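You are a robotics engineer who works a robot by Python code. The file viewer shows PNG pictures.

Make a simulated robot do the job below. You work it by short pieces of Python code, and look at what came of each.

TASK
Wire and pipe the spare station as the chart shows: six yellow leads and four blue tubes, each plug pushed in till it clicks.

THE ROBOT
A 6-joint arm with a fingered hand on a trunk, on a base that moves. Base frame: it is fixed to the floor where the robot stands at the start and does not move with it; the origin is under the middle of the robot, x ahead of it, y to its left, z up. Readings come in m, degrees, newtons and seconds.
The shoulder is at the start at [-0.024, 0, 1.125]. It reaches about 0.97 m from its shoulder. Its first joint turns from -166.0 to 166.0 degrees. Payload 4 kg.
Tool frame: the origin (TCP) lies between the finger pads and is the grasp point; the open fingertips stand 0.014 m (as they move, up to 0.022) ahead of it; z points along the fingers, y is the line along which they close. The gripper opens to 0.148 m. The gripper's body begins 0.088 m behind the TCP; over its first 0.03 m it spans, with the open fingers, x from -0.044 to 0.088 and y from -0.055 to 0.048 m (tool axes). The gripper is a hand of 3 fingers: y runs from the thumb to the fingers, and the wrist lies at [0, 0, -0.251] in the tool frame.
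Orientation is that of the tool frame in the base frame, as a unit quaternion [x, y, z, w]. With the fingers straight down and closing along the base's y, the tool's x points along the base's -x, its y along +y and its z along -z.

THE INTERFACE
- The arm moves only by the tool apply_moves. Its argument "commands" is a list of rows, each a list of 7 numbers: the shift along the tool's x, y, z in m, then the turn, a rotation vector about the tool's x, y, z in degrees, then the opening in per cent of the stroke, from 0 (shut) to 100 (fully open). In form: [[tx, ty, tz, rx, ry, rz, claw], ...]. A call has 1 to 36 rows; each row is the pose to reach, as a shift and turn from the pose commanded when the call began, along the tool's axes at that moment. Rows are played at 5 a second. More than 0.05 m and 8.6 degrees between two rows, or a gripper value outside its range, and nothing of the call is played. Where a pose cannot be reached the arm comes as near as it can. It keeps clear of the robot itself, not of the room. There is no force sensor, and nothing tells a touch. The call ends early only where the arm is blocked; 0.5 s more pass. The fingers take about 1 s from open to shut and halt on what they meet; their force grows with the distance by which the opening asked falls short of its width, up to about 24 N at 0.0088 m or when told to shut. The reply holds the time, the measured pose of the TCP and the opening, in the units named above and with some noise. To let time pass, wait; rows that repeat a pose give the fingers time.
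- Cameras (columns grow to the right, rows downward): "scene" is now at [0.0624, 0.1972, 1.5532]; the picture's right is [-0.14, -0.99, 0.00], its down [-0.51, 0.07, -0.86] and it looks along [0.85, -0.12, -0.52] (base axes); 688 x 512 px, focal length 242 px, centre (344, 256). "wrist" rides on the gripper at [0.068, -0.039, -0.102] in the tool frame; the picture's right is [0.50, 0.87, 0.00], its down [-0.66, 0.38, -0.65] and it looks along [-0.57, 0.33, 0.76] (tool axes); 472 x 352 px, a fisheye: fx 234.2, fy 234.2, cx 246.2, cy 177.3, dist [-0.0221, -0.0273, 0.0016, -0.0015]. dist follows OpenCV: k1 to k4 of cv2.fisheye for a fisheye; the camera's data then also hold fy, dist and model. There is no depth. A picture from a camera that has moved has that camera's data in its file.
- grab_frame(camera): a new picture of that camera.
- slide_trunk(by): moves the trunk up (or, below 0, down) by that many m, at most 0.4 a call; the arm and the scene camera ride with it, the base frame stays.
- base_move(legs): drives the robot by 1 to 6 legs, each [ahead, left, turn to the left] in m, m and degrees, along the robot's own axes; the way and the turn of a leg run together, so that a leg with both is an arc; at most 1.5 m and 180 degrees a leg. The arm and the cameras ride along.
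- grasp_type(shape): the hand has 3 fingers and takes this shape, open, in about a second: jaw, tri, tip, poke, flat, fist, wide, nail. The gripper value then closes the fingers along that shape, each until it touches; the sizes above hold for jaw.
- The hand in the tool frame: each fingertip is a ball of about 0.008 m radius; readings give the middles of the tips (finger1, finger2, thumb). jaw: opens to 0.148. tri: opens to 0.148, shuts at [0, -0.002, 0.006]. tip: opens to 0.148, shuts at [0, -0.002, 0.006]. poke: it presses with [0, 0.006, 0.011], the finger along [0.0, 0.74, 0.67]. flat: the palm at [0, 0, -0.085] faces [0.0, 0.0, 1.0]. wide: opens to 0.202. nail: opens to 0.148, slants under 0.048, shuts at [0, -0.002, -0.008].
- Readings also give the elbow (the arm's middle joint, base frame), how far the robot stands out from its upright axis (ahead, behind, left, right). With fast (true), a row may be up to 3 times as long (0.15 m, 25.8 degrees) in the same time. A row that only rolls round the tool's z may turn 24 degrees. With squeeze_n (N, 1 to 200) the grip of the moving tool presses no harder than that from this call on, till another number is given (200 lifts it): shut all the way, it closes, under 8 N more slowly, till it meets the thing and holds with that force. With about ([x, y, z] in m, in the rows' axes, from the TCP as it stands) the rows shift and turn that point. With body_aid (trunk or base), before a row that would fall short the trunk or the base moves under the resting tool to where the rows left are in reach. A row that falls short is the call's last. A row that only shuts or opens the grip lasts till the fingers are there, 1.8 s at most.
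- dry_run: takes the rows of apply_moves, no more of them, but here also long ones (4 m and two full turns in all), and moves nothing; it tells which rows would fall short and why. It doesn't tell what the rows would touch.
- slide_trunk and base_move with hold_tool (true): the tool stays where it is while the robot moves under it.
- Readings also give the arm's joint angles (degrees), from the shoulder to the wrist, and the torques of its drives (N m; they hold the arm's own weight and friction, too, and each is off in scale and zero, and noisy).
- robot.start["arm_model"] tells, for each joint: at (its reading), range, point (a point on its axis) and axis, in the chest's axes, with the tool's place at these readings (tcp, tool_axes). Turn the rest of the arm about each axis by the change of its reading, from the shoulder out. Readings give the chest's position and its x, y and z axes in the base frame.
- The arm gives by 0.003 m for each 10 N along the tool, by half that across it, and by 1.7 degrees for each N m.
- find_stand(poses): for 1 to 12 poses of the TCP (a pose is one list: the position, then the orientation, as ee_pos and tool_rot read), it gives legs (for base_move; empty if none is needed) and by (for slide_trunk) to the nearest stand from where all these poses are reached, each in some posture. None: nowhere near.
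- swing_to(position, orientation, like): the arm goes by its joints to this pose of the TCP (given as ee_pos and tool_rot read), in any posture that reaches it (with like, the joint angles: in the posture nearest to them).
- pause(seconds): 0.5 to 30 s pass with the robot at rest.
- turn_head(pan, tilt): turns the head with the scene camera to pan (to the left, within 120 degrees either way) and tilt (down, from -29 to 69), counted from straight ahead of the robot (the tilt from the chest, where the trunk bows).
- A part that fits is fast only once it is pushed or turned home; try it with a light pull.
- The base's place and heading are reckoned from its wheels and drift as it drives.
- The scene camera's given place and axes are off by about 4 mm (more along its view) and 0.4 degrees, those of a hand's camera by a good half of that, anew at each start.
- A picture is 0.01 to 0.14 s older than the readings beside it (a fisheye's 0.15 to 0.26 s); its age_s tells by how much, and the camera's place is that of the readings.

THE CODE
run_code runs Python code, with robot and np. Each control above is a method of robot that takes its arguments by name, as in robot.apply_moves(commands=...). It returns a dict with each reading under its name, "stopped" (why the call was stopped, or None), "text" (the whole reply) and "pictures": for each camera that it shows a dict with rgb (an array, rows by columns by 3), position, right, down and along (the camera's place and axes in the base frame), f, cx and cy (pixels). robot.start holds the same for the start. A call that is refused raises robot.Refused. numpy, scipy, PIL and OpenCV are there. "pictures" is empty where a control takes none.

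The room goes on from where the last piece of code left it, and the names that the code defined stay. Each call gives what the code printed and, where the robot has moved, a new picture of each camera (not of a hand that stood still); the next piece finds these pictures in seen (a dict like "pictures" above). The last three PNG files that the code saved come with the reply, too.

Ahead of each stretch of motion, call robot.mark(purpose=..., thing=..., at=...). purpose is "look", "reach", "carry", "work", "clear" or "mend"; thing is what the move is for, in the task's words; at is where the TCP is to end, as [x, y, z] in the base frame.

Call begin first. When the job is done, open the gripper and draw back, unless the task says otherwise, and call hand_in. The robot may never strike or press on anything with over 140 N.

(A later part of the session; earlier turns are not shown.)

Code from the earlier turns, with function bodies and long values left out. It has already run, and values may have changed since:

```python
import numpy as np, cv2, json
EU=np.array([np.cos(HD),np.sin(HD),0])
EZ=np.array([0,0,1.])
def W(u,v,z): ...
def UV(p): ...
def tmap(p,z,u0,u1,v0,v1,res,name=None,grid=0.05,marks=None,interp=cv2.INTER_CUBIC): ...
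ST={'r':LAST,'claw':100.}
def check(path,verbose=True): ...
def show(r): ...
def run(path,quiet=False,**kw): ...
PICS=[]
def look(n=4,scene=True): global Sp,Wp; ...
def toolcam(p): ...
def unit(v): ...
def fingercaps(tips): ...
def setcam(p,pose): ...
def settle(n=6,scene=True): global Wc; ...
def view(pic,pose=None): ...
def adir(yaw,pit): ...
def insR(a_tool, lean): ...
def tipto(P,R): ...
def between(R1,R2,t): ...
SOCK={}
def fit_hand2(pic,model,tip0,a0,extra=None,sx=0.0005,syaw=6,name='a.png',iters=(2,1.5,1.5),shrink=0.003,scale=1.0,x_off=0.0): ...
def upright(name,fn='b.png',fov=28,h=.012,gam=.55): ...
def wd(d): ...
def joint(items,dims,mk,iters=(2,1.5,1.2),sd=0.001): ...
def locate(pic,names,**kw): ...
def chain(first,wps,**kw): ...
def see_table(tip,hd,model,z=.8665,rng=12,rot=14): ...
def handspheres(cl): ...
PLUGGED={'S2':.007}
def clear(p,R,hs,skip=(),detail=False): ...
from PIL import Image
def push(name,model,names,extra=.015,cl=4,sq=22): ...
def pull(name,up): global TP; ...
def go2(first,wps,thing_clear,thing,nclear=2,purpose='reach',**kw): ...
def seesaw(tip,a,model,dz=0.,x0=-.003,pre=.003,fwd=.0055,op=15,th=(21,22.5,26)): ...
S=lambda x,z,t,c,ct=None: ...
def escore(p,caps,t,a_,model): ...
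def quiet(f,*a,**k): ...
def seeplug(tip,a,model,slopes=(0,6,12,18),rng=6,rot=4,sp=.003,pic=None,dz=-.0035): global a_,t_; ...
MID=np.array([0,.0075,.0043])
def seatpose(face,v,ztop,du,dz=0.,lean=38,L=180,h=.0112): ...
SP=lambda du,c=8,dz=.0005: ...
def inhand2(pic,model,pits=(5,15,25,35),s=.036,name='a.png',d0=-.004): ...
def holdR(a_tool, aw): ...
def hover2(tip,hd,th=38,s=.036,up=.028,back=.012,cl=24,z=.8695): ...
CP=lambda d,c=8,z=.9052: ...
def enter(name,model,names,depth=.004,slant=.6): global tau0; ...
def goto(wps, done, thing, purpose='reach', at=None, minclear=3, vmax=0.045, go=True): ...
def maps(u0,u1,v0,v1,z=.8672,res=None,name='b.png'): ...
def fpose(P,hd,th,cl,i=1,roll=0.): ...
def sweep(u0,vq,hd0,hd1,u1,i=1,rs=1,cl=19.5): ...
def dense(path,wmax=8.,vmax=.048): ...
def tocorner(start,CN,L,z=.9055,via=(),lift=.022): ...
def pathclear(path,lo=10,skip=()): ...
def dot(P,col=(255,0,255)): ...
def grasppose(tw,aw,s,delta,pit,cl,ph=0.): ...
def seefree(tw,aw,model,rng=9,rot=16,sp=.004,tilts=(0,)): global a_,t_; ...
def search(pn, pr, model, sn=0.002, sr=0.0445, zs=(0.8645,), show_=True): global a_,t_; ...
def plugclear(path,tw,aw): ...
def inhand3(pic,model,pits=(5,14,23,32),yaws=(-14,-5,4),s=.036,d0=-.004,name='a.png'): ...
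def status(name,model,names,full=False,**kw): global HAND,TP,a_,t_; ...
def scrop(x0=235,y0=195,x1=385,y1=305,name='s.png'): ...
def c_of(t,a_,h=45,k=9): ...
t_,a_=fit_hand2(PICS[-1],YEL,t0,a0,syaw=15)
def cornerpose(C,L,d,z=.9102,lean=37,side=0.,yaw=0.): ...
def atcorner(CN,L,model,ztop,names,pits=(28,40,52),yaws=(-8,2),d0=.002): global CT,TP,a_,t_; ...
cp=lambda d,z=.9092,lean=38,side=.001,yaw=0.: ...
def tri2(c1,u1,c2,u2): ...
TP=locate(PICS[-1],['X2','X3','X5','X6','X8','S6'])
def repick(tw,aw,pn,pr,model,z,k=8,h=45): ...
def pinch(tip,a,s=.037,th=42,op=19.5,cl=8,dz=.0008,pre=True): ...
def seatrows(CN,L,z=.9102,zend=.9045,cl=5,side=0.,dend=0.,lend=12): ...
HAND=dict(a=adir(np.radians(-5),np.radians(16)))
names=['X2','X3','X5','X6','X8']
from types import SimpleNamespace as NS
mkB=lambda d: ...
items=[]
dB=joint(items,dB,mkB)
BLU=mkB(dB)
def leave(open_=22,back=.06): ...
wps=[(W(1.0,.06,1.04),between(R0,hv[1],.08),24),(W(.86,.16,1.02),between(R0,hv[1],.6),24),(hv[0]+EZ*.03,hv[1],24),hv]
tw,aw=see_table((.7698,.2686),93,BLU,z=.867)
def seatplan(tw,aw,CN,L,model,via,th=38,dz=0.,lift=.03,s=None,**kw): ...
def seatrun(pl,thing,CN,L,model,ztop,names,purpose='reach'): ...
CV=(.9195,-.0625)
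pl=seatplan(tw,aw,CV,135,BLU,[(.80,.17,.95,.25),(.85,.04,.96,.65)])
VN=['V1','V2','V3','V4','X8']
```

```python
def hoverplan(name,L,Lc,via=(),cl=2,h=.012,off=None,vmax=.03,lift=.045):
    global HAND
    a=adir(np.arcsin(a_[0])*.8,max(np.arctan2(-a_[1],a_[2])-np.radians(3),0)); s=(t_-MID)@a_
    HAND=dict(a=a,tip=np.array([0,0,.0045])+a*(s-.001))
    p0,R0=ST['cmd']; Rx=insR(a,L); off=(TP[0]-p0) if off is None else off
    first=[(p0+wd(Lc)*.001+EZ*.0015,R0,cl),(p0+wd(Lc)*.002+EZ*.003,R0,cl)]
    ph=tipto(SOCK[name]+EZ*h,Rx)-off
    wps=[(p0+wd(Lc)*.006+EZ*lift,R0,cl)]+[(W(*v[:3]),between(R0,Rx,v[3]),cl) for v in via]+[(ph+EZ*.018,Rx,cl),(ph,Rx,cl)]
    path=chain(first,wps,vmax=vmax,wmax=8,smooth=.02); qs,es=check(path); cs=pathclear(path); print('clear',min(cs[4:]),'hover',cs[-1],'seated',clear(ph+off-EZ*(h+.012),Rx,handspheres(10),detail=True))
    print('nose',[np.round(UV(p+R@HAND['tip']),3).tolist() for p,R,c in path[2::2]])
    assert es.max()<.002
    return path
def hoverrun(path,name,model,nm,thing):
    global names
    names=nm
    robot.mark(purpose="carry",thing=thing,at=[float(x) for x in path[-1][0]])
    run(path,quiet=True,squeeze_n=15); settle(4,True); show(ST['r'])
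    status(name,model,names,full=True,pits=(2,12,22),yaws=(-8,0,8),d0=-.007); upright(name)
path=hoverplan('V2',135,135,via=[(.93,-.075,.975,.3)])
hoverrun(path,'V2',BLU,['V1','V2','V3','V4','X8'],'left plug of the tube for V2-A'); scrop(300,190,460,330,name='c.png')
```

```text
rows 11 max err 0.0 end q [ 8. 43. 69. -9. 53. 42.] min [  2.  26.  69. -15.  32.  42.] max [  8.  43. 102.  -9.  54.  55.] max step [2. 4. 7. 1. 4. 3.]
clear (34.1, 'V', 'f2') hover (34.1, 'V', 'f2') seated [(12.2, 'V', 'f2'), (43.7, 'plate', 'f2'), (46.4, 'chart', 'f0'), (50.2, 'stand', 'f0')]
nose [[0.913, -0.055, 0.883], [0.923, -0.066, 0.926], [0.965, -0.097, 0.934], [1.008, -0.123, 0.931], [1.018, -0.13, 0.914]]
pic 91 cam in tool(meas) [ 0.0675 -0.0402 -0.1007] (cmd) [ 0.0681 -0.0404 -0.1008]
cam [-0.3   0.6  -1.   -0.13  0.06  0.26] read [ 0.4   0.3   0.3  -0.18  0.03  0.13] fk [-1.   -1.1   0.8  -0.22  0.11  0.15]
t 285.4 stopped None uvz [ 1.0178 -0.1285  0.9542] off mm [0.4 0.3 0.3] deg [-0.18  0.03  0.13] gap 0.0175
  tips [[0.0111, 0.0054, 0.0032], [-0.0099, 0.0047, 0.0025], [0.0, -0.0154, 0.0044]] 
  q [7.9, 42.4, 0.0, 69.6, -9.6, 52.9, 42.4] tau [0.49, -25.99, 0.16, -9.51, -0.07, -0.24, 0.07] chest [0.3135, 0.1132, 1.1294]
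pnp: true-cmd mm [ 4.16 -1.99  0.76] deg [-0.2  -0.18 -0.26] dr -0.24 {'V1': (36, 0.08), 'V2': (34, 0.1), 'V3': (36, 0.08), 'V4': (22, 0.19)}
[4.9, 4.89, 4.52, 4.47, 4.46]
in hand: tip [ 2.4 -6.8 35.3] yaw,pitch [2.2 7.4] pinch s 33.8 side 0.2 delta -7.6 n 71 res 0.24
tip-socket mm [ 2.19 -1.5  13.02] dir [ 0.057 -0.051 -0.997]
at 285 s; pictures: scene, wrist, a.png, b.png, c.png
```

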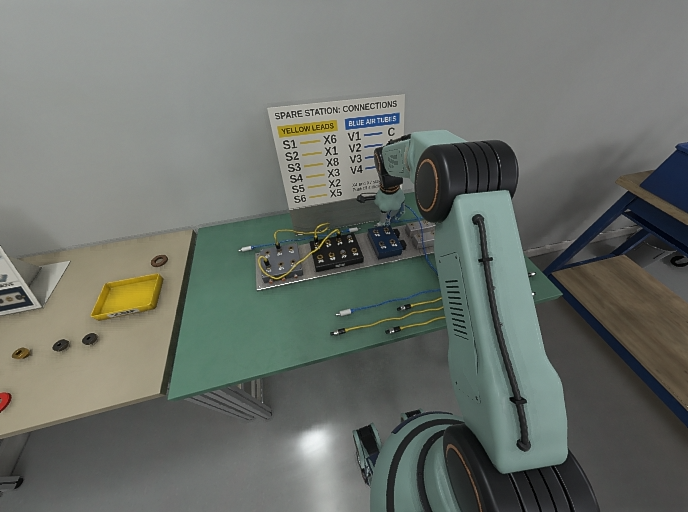

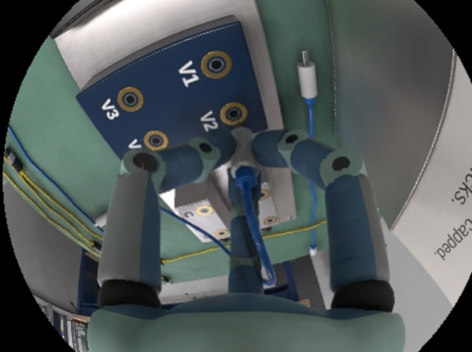

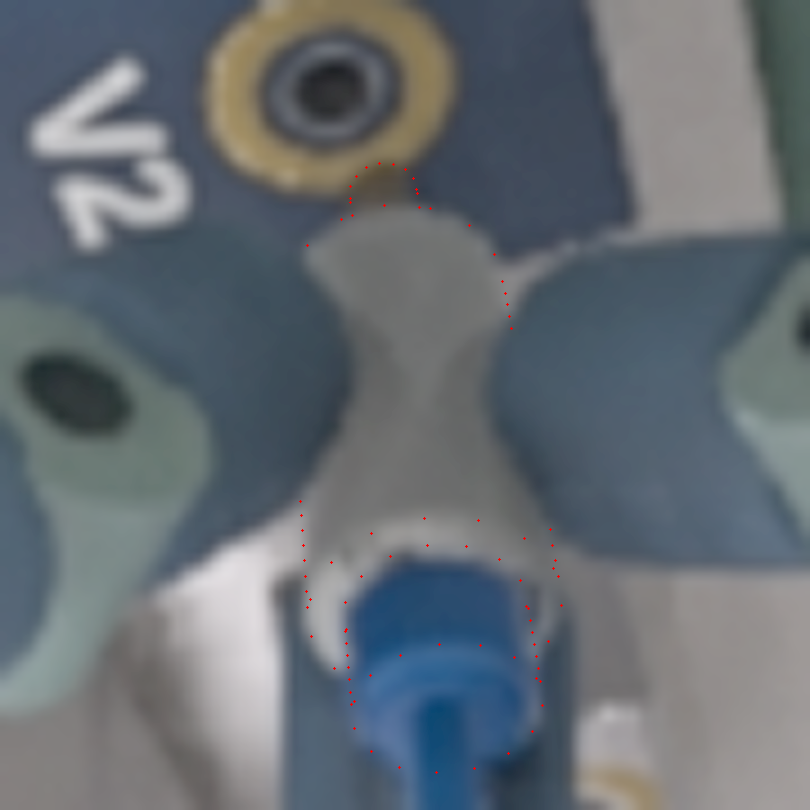

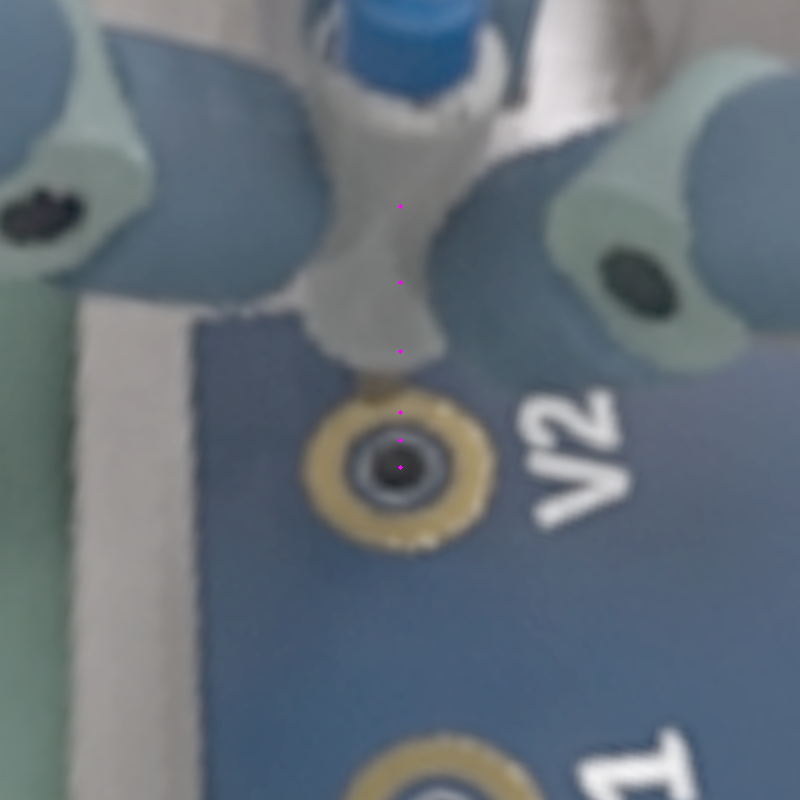

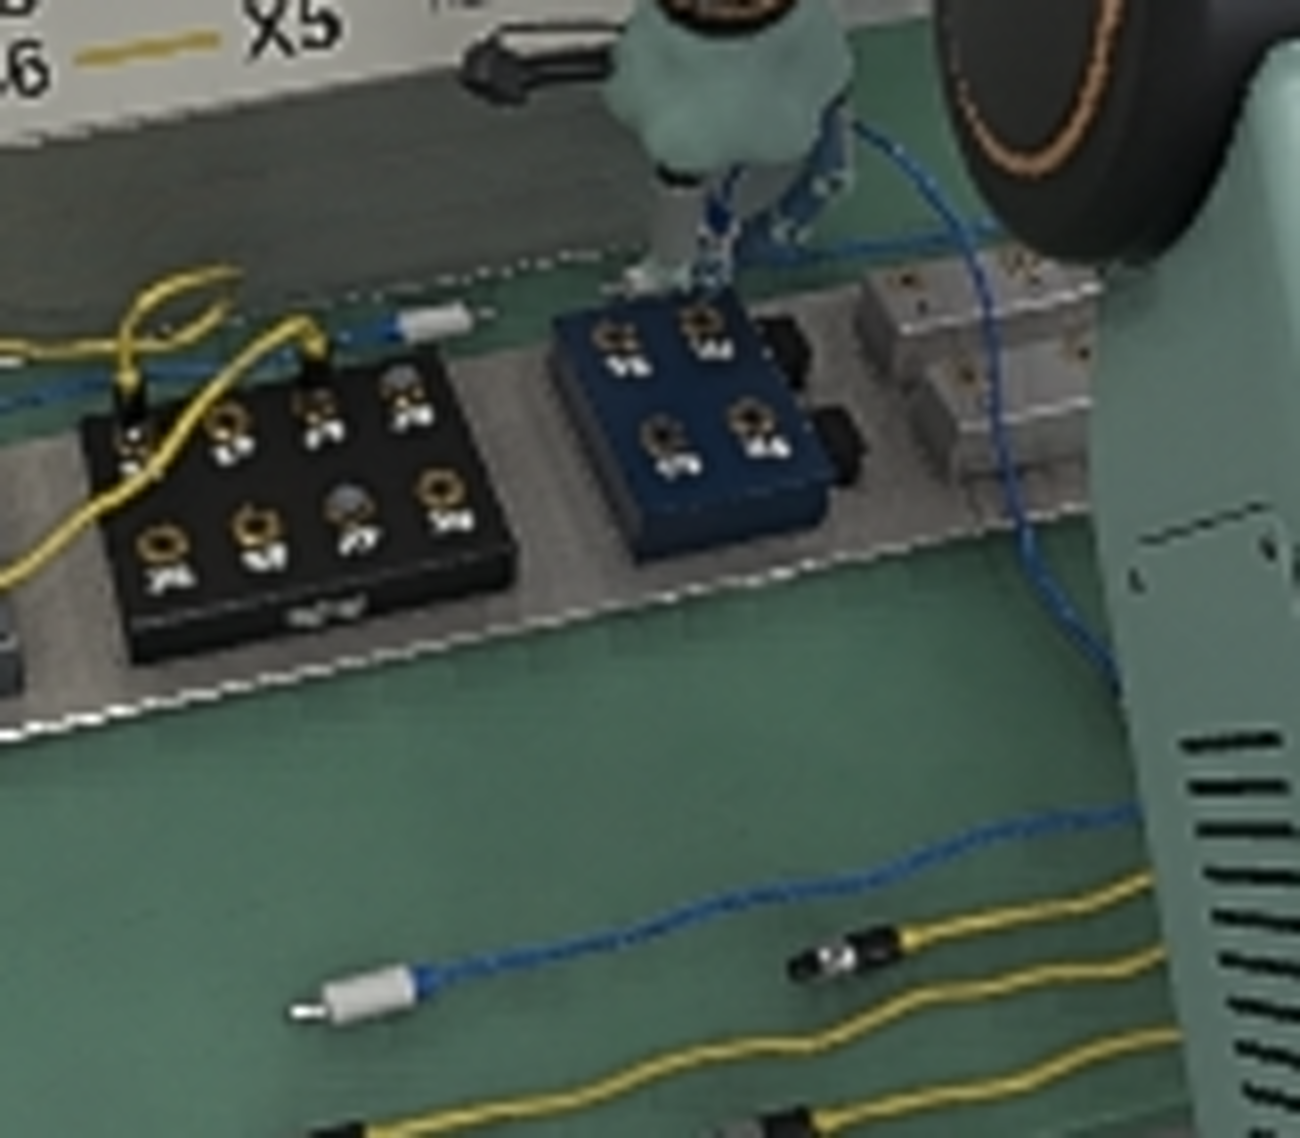

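```python
def hitem(pic,t,a):
    p=toolcam(pic['W']); p.pop('_f',None); tips=np.array(pic['r']['fingertips'])
    caps=[(A,B,rad-.003*(i%3==0)) for i,(A,B,rad) in enumerate(fingercaps(tips))]
    return NS(i=-1,t=t.copy(),a=a.copy(),p=p,caps=caps,kind='h',mid=(tips[0]+tips[1])/2,ax=unit(tips[0]-tips[1]))
t90,a90=fit_hand2(PICS[90],BLU,np.array([1.4,-10.9,37.5])/1000,adir(np.radians(2.4),np.radians(14.5)),name=None)
its=items+[hitem(PICS[90],t90,a90),hitem(PICS[91],t_,a_)]
dB=joint(its,dB,mkB); BLU=mkB(dB); t_,a_=its[-1].t,its[-1].a
status('V2',BLU,names)
enter('V2',BLU,names,slant=.5)
```

```text
in hand: tip [  1.3 -10.9  37.6] yaw,pitch [ 2.1 14.3] pinch s 35.6 side 1.0 delta -9.1 n 91 res 0.24
dims [12.88 43.85 51.53  2.44  7.37  5.38]
77 t n 104 prior [-0.1  0. ] med 0.25  
66 t n 119 prior [0.1 0.1] med 0.30  
67 t n 116 prior [-0.4 -0.2] med 0.21  
58 t n 111 prior [-0.1  0.1] med 0.21  
-1 h n 84 prior [0.6 0.5] med 0.31 [  0.9 -10.7  38.6] [ 2.7 14.6]
-1 h n 68 prior [0.1 0.6] med 0.31 [ 2.2 -6.7 35.7] [2.2 7.5]
pnp: true-cmd mm [ 4.16 -1.99  0.76] deg [-0.2  -0.18 -0.26] dr -0.24 {'V1': (36, 0.08), 'V2': (34, 0.1), 'V3': (36, 0.08), 'V4': (22, 0.19)}
in hand: tip [ 2.3 -6.8 35.6] yaw,pitch [2.2 7.5] pinch s 34.0 side 0.1 delta -7.5 n 70 res 0.25
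tip-socket mm [ 2.16 -1.63 12.78] dir [ 0.056 -0.05  -0.997]
pic 92 cam in tool(meas) [ 0.0682 -0.0397 -0.1012] (cmd) [ 0.0676 -0.041  -0.1039]
cam [-0.8   1.2   1.9  -0.03 -0.25  0.28] read [-0.9   0.8   2.4   0.05 -0.14  0.22] fk [-0.8  -0.6   2.8   0.01 -0.19  0.19]
t 287.4 stopped None uvz [ 1.0164 -0.1282  0.9395] off mm [-0.9  0.8  2.4] deg [ 0.05 -0.14  0.22] gap 0.0171
  tips [[0.0105, 0.0056, 0.0043], [-0.0099, 0.0047, 0.0025], [0.0, -0.0154, 0.0044]] 
  q [8.9, 45.8, 0.0, 65.0, -5.7, 57.1, 38.9] tau [0.91, -24.45, -0.03, -8.5, -0.13, -0.14, 0.05] chest [0.3132, 0.1132, 1.1294]
pnp: true-cmd mm [ 4.3  -1.9   2.53] deg [-0.06 -0.38 -0.27] dr -0.20 {'V1': (36, 0.09), 'V2': (20, 0.08), 'V3': (36, 0.08), 'V4': (10, 0.12)}
in hand: tip [ 1.7 -6.7 34.7] yaw,pitch [1.1 7.6] pinch s 32.6 side 0.4 delta -7.5 n 74 res 0.21
tip-socket mm [-0.1  -0.17 -1.33] dir [-0.012 -0.009 -1.   ]
F 2.4
at 287 s; pictures: scene, wrist, a.png, b.png
```

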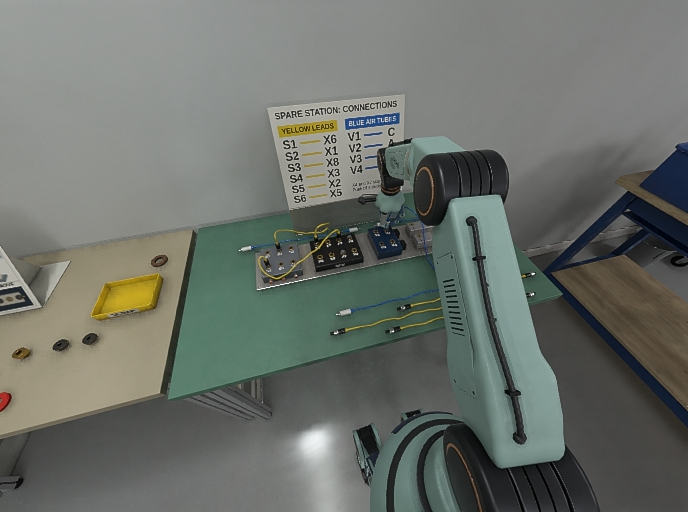

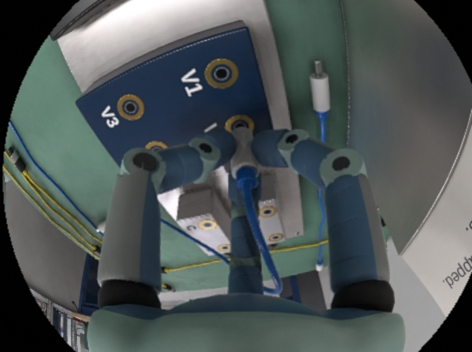

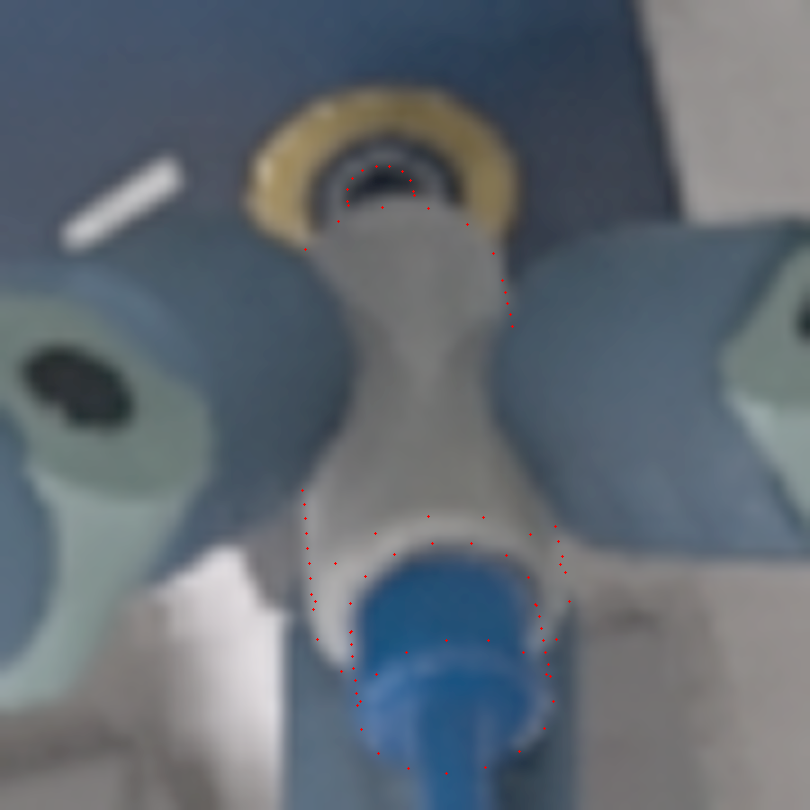

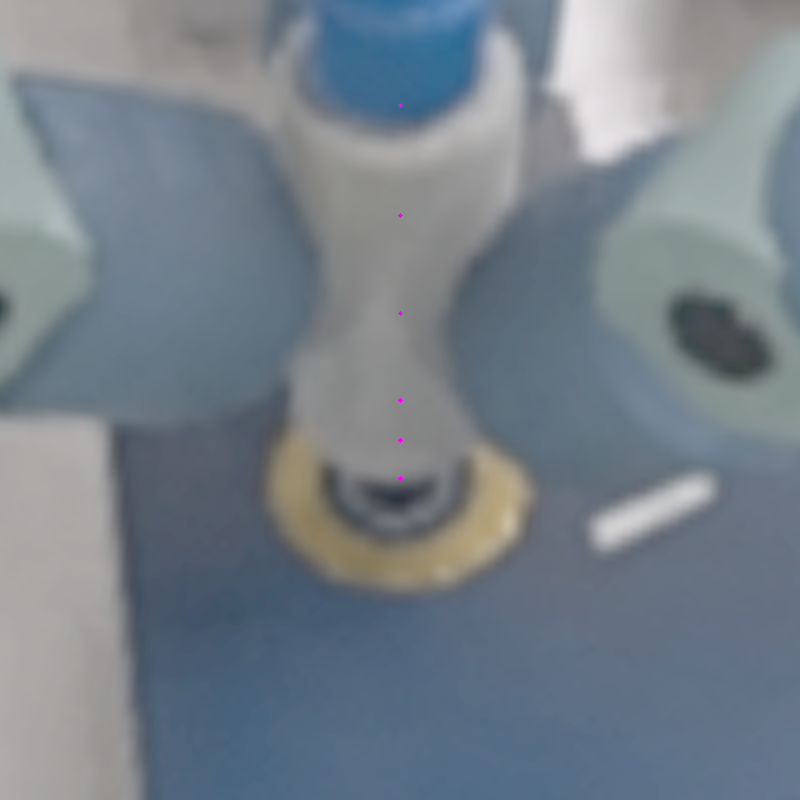

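```python
push('V2',BLU,names,extra=.019,cl=2,sq=22)
```

```text
pic 93 cam in tool(meas) [ 0.0686 -0.0383 -0.1004] (cmd) [ 0.0689 -0.0399 -0.1112]
cam [ 1.    2.2   9.    0.03 -0.51  0.35] read [-5.00e-01  2.50e+00  1.03e+01  1.00e-02 -5.00e-01  1.50e-01] fk [-0.9   1.5   9.9  -0.09 -0.46  0.24]
t 289.4 stopped None uvz [ 1.0168 -0.1266  0.9284] off mm [-0.5  2.5 10.3] deg [ 0.01 -0.5   0.15] gap 0.0186
  tips [[0.0101, 0.0078, 0.0027], [-0.0091, 0.0052, 0.0033], [0.0007, -0.014, 0.0037]] 
  q [8.8, 46.7, 0.0, 65.6, -5.9, 55.4, 39.2] tau [0.9, -13.02, -0.13, -1.27, 0.09, 0.2, 0.05] chest [0.3118, 0.1144, 1.1301]
pnp: true-cmd mm [ 3.87 -0.73  9.69] deg [-0.06 -0.84 -0.2 ] dr -0.21 {'V1': (36, 0.08), 'V2': (10, 0.07), 'V3': (36, 0.16)}
in hand: tip [ 1.1 -5.9 32.8] yaw,pitch [-0.3  7.5] pinch s 31.2 side -0.3 delta -8.5 n 67 res 0.23
tip-socket mm [ -0.34   0.25 -11.16] dir [-0.02  -0.028 -0.999]
F 19.8
at 289 s; pictures: scene, wrist, a.png, b.png
```

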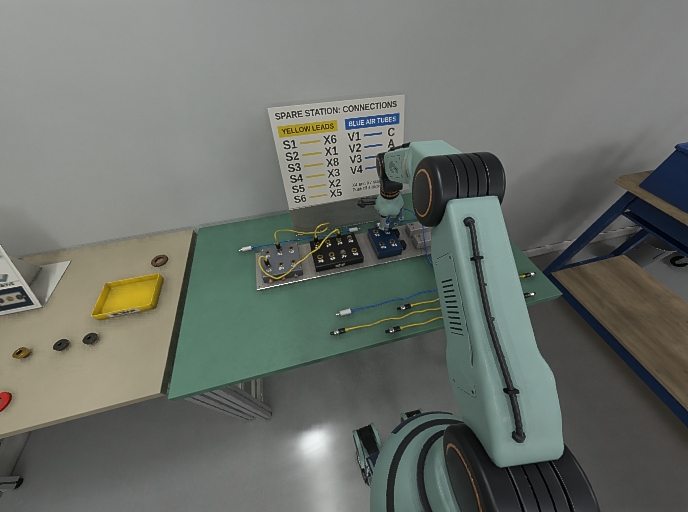

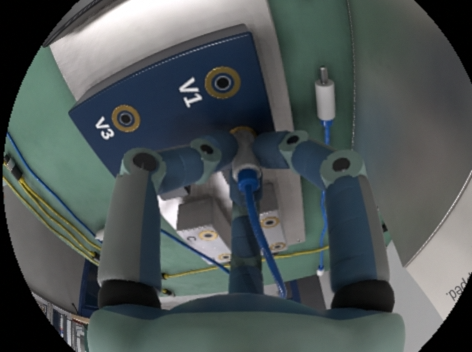

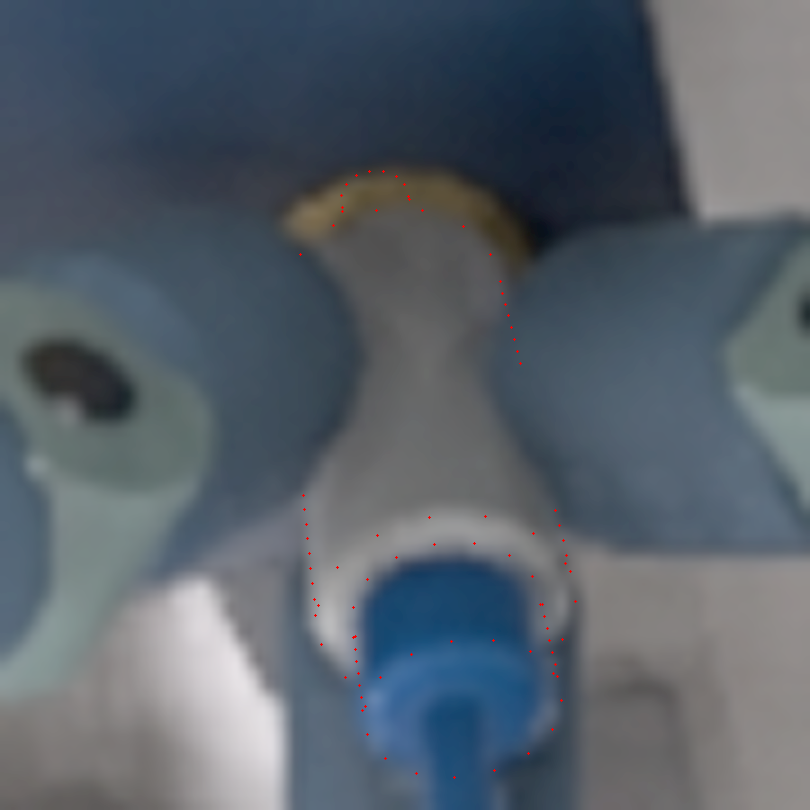

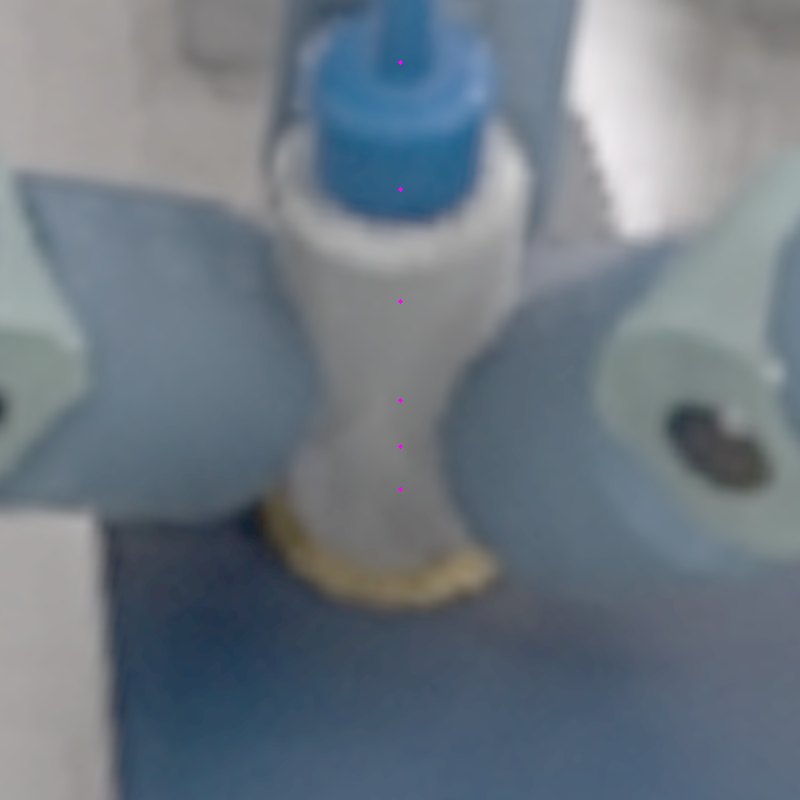

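```python
pull('V2',.0135)
Wt=setcam(Wp,TP); ims=[tmap(setcam(PICS[91]['W'],quiet(locate,PICS[91],names)),.867,.66,.92,-.40,-.10,.0005,None,grid=.02),tmap(view(PICS[90])[0],.867,.66,.92,-.40,-.10,.0005,None,grid=.02)]
Image.fromarray(np.clip(np.hstack(ims),0,255).astype(np.uint8)).save('a.png')
```

```text
pic 94 cam in tool(meas) [ 0.0678 -0.0397 -0.1017] (cmd) [ 0.0697 -0.0419 -0.0996]
cam [-0.2   3.1  -2.9   0.15 -0.04  0.13] read [ 0.4   2.6  -2.5   0.02 -0.02  0.28] fk [-0.4   1.5  -3.2   0.09 -0.07  0.17]
t 290.7 stopped None uvz [ 1.0178 -0.1265  0.9291] off mm [ 0.4  2.6 -2.5] deg [ 0.02 -0.02  0.28] gap 0.0171
  tips [[0.0095, 0.0059, 0.0034], [-0.0091, 0.0052, 0.0033], [0.0001, -0.0138, 0.0047]] 
  q [8.8, 46.5, 0.0, 65.3, -5.7, 56.2, 39.1] tau [2.96, -29.79, 0.19, -11.66, -0.61, -0.03, 0.06] chest [0.3136, 0.1143, 1.128]
pnp: true-cmd mm [ 4.17 -1.2  -2.13] deg [ 0.03 -0.31 -0.27] dr -0.19 {'V1': (36, 0.08), 'V2': (11, 0.17), 'V3': (36, 0.08)}
F -5.8
at 291 s; pictures: scene, wrist, b.png, a.png
```

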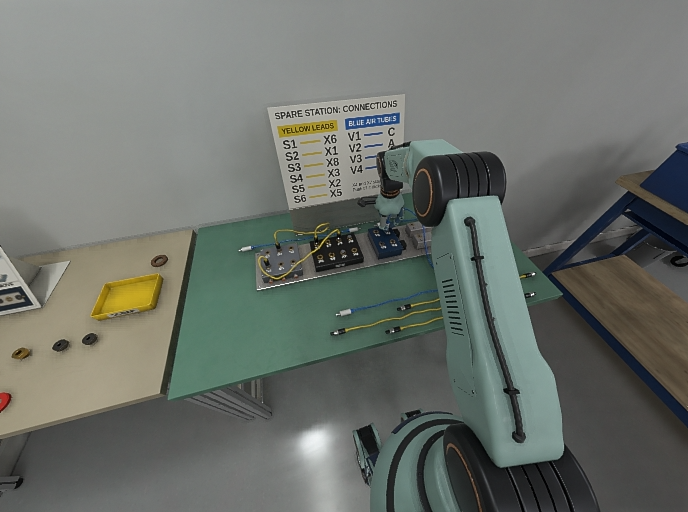

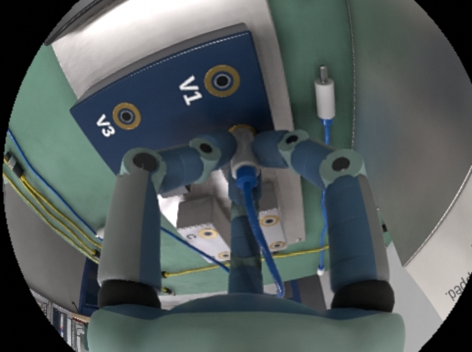

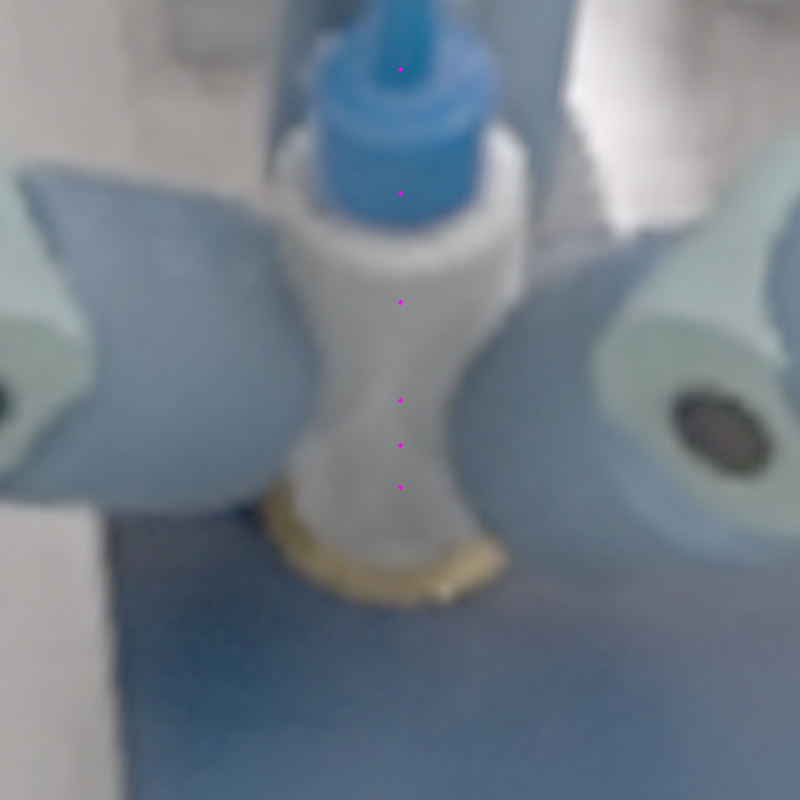

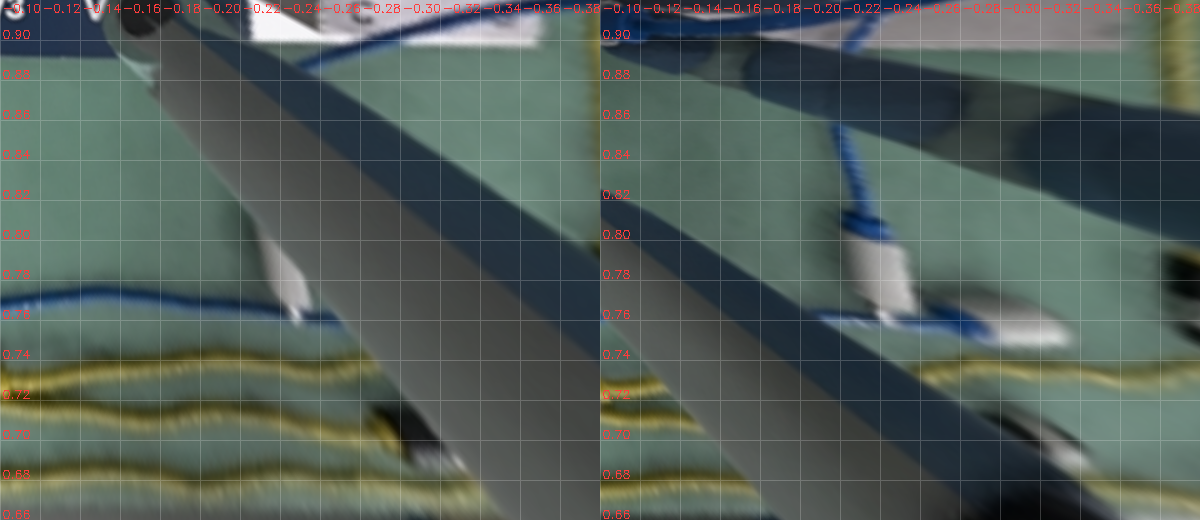

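```python
PLUGGED['V2']=.0075
hv=hover2((.762,-.245),198,th=32,s=.039,back=.008)
p0,R0=ST['cmd']
wps=[(W(.99,-.11,1.05),between(R0,hv[1],.08),24),(W(.86,-.15,1.04),between(R0,hv[1],.55),24),(hv[0]+EZ*.04-EU*.005,hv[1],24),hv]
goto(wps,'left plug of the tube for V2-A','right plug of the tube for V2-A')
tw,aw=see_table((.762,-.245),198,BLU,z=.867)
```

```text
rows 16 max err 0.0 end q [ 19.  44.  81. -17.  74. -29.] min [  8.  30.  64. -17.  57. -29.] max [19. 47. 82. -3. 78. 39.] max step [1. 4. 4. 3. 5. 8.]
clear [(-0.2, 'V2', 'f0'), (7.2, 'V2', 'f0'), (10.6, 'V2', 'f0'), (25.9, 'V2', 'f0')] (27.3, 'table', 'f0')
pic 95 cam in tool(meas) [ 0.0701 -0.0386 -0.1023] (cmd) [ 0.0702 -0.0388 -0.1023]
cam [-0.2   1.9   0.5  -0.26 -0.03 -0.12] read [-0.1  -0.4   0.4  -0.23 -0.03  0.01] fk [-0.3   0.2  -0.9  -0.28 -0.09 -0.04]
t 295.5 stopped None uvz [ 0.802  -0.2324  0.9075] off mm [-0.1 -0.4  0.4] deg [-0.23 -0.03  0.01] gap 0.0337
  tips [[0.021, 0.0117, 0.0053], [-0.0215, 0.0132, 0.0065], [-0.0004, -0.0256, 0.0064]] 
  q [18.5, 44.4, 0.0, 81.4, -17.1, 73.9, -28.2] tau [1.12, -24.56, -0.21, -7.31, -0.16, 0.7, 0.05] chest [0.3132, 0.114, 1.128]
tip [ 0.7584 -0.247   0.867 ] dir -167.1 n 90 res 0.11
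at 296 s; pictures: scene, wrist, a.png
```

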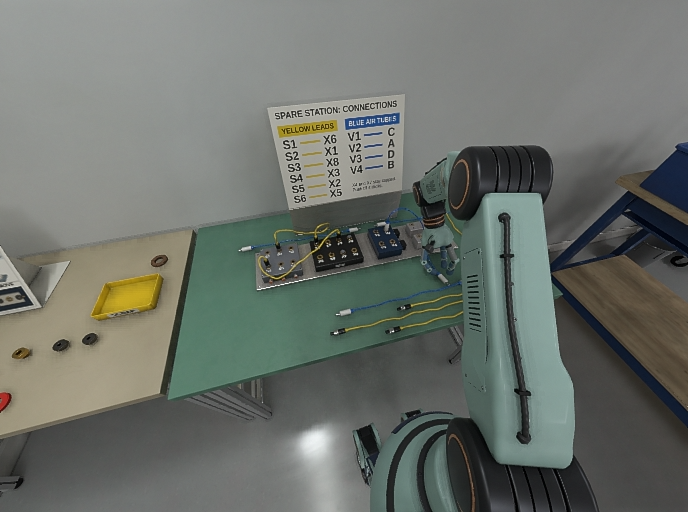

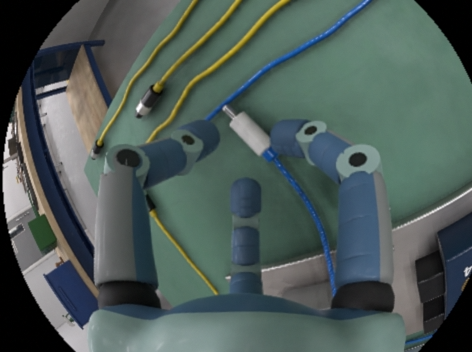

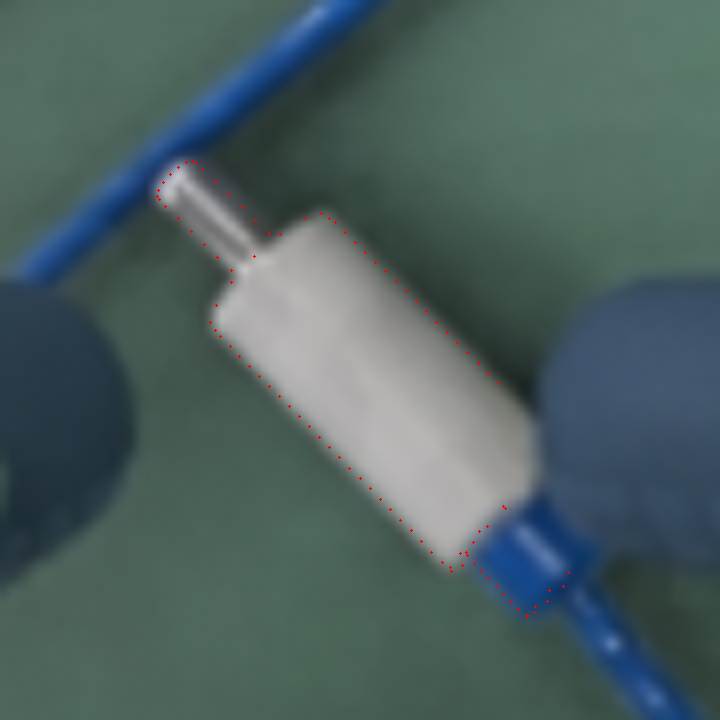

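```python
CC=(.9235,-.3015)
pl=seatplan(tw,aw,CC,225,BLU,[(.83,-.28,.935,.45)],th=35,dz=.001)
seatrun(pl,'right plug of the tube for V2-A',CC,225,BLU,.905,['A','B','C','D','V4'])
```

```text
rows 29 max err 0.0 end q [ 34.  46.  74.  20.  54. -90.] min [  20.   36.   74.  -16.   53. -125.] max [ 46.  50.  88.  56.  78. -25.] max step [ 3.  3.  3.  9.  6. 11.]
down [(15.5, 'table', 'f1'), (5.3, 'table', 'f0'), (1.7, 'table', 'f0'), (-0.8, 'table', 'f0'), (0.2, 'table', 'f0')]
carry (20.9, 'rod', 'f1')
slip [(7.9, 'cyl', 'f1'), (6.1, 'cyl', 'f0'), (4.2, 'cyl', 'f0'), (2.7, 'rod', 'f1'), (2.5, 'cyl', 'f1'), (2.1, 'cyl', 'f0'), (1.8, 'cyl', 'f0'), (1.4, 'cyl', 'f0')]
pic 96 cam in tool(meas) [ 0.0684 -0.0389 -0.1013] (cmd) [ 0.0687 -0.0382 -0.1023]
cam [ 0.4   1.2   1.1  -0.11 -0.23  0.16] read [ 0.7   0.3   1.8  -0.23 -0.34  0.11] fk [ 0.4  -0.6  -0.1  -0.2  -0.4   0.11]
296.8 [[0.0174, 0.0092, 0.0058], [-0.0193, 0.01, 0.005], [-0.0001, -0.0204, 0.0061]] [1.0, -23.64, -0.05, -5.93, -0.06, 0.38, 0.04]
301.4 [[0.0126, 0.0063, 0.0037], [-0.0132, 0.0072, 0.0041], [-0.0003, -0.0124, 0.004]] [2.27, -25.5, -0.23, -8.29, 0.38, 0.47, 0.11]
303.5 [[0.0134, 0.0069, 0.005], [-0.0153, 0.0079, 0.0047], [-0.0002, -0.0154, 0.0046]] [1.4, -25.06, -0.04, -9.45, 0.12, 0.16, 0.13]
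t 304.0 stopped None uvz [ 0.9183 -0.307   0.9119] off mm [0.7 0.3 1.8] deg [-0.23 -0.34  0.11] gap 0.02
  tips [[0.0134, 0.0069, 0.005], [-0.0153, 0.0079, 0.0047], [-0.0002, -0.0154, 0.0046]] 
  q [33.9, 45.4, 0.0, 74.0, 20.2, 53.2, -90.9] tau [1.8, -25.28, -0.04, -9.09, 0.18, 0.07, -0.01] chest [0.3132, 0.1139, 1.128]
[5.05, 4.79, 4.7, 4.68, 4.61]
in hand: tip [  5.1 -11.2  37.4] yaw,pitch [10.3 20.4] pinch s 37.5 side -0.5 delta -6.0 n 80 res 0.22
pnp: true-cmd mm [ 4.98  0.53 -1.49] deg [ 0.03 -0.15  0.08] dr -0.23 {'B': (35, 0.28), 'D': (13, 0.26), 'V4': (36, 0.22)}
tip [ 0.9181 -0.3055  0.8679] dir [-0.23  0.03 -0.97] apex at s 37.2, axis out 1.6 side 5.6 nut side 0.7 out 5.2
at 304 s; pictures: scene, wrist, a.png, b.png
```

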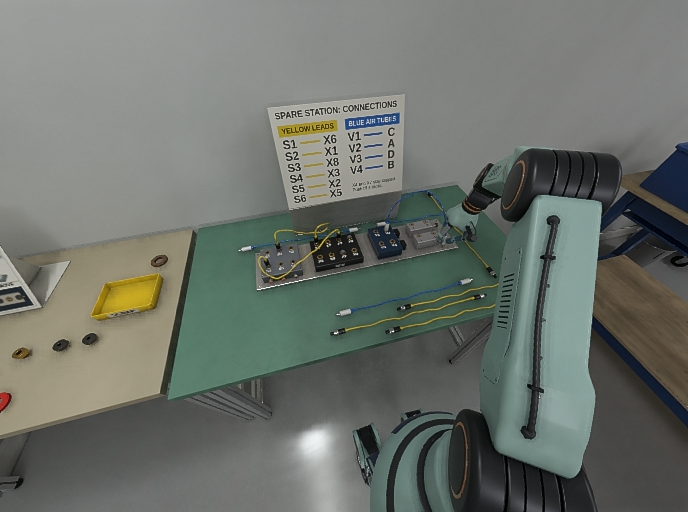

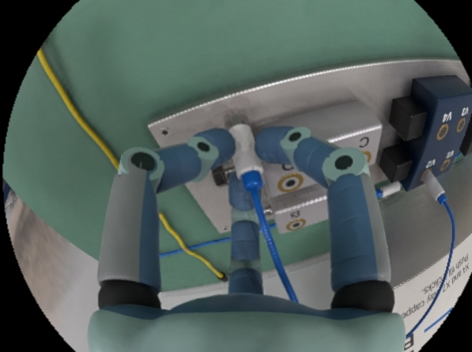

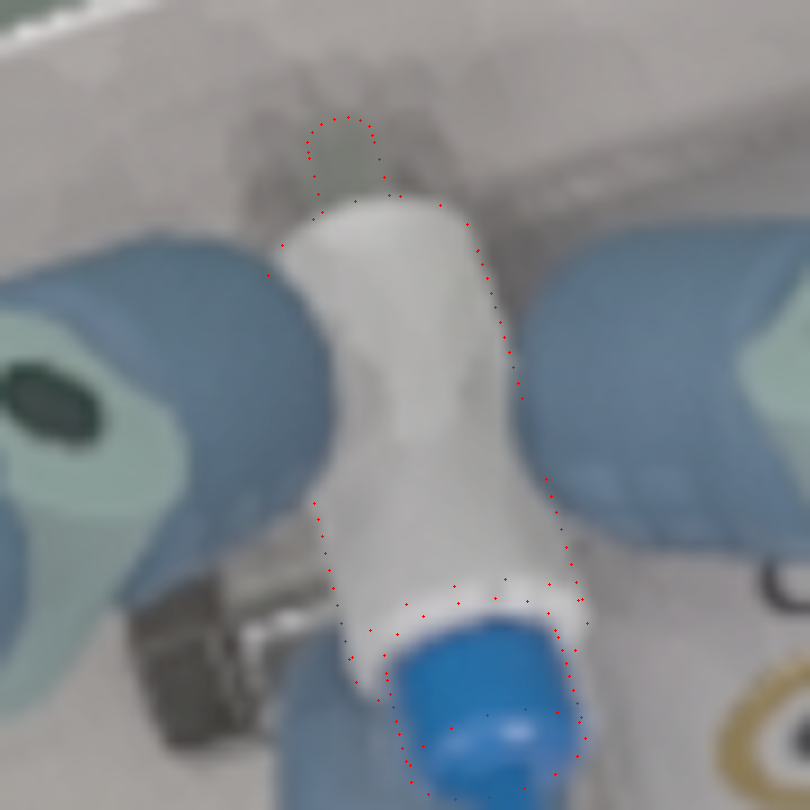

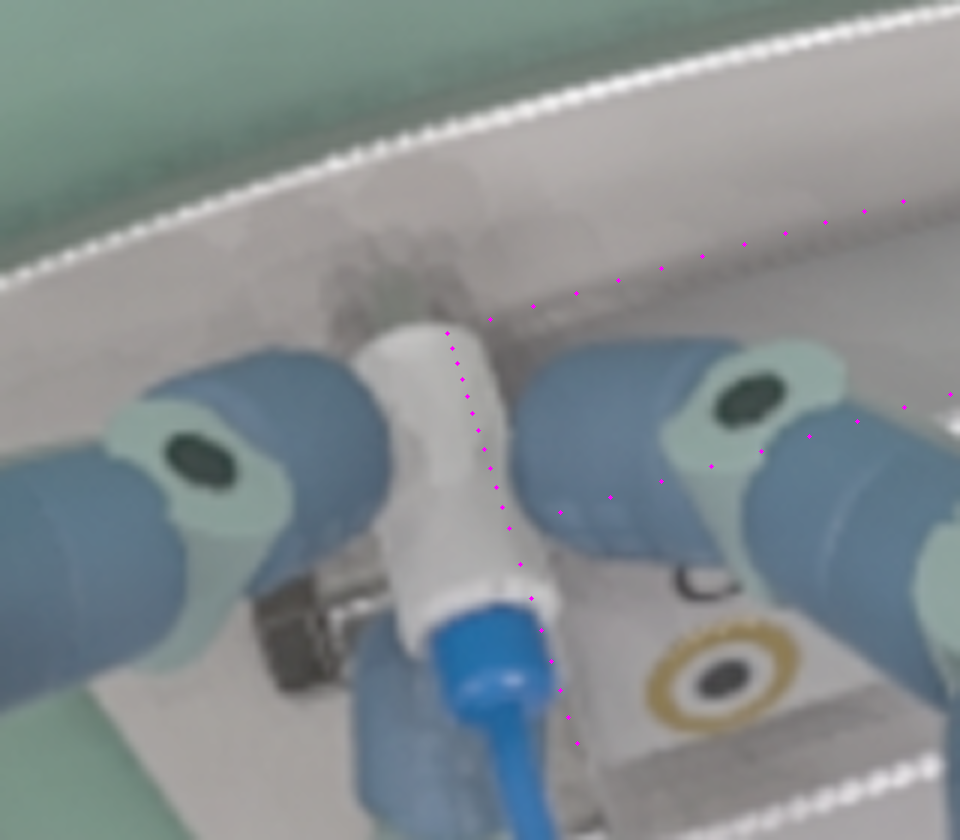

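```python
path=hoverplan('A',225,225,via=[(.935,-.29,.975,.3)],off=W(.001,0,.0005))
hoverrun(path,'A',BLU,['A','B','C','D'],'right plug of the tube for V2-A'); scrop(340,170,500,290,name='c.png')
```

```text
rows 11 max err 0.0 end q [ 24.  42.  71.  22.  47. -81.] min [ 24.  40.  71.  19.  47. -91.] max [ 34.  45.  74.  22.  57. -81.] max step [2. 2. 1. 1. 2. 2.]
clear (34.3, 'cyl2', 'f2') hover (34.3, 'cyl2', 'f2') seated [(10.8, 'cyl2', 'f2'), (28.2, 'cyl', 'f2'), (43.8, 'plate', 'f2'), (52.8, 'V2', 'f0')]
nose [[0.91, -0.307, 0.883], [0.921, -0.298, 0.925], [0.963, -0.266, 0.934], [1.005, -0.236, 0.933], [1.014, -0.229, 0.916]]
pic 97 cam in tool(meas) [ 0.0678 -0.0386 -0.1025] (cmd) [ 0.0684 -0.0382 -0.1024]
cam [ 0.2   0.5   1.1  -0.11 -0.11 -0.18] read [ 0.1   0.2   0.3  -0.19 -0.16 -0.1 ] fk [-0.2   0.5  -0.3  -0.16 -0.18 -0.07]
t 307.1 stopped None uvz [ 1.0129 -0.2294  0.9575] off mm [0.1 0.2 0.3] deg [-0.19 -0.16 -0.1 ] gap 0.018
  tips [[0.011, 0.0057, 0.0044], [-0.0117, 0.0067, 0.0033], [-0.0001, -0.0128, 0.0046]] 
  q [24.3, 42.3, 0.0, 71.9, 22.0, 46.1, -81.1] tau [1.15, -25.33, 0.1, -10.01, 0.17, -0.22, 0.02] chest [0.3132, 0.114, 1.128]
pnp: true-cmd mm [-3.11 -0.31 -0.28] deg [ 0.2  -0.43 -0.07] dr 0.16 {'A': (36, 0.15), 'B': (36, 0.22), 'C': (36, 0.09), 'D': (36, 0.2)}
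[5.02, 4.84, 4.79, 4.72, 4.56]
in hand: tip [ 2.  -7.9 37.4] yaw,pitch [ 5.  13.8] pinch s 36.0 side -0.6 delta -5.6 n 75 res 0.25
tip-socket mm [ 1.35 -0.9  12.81] dir [ 0.092  0.004 -0.996]
at 307 s; pictures: scene, wrist, a.png, b.png, c.png
```

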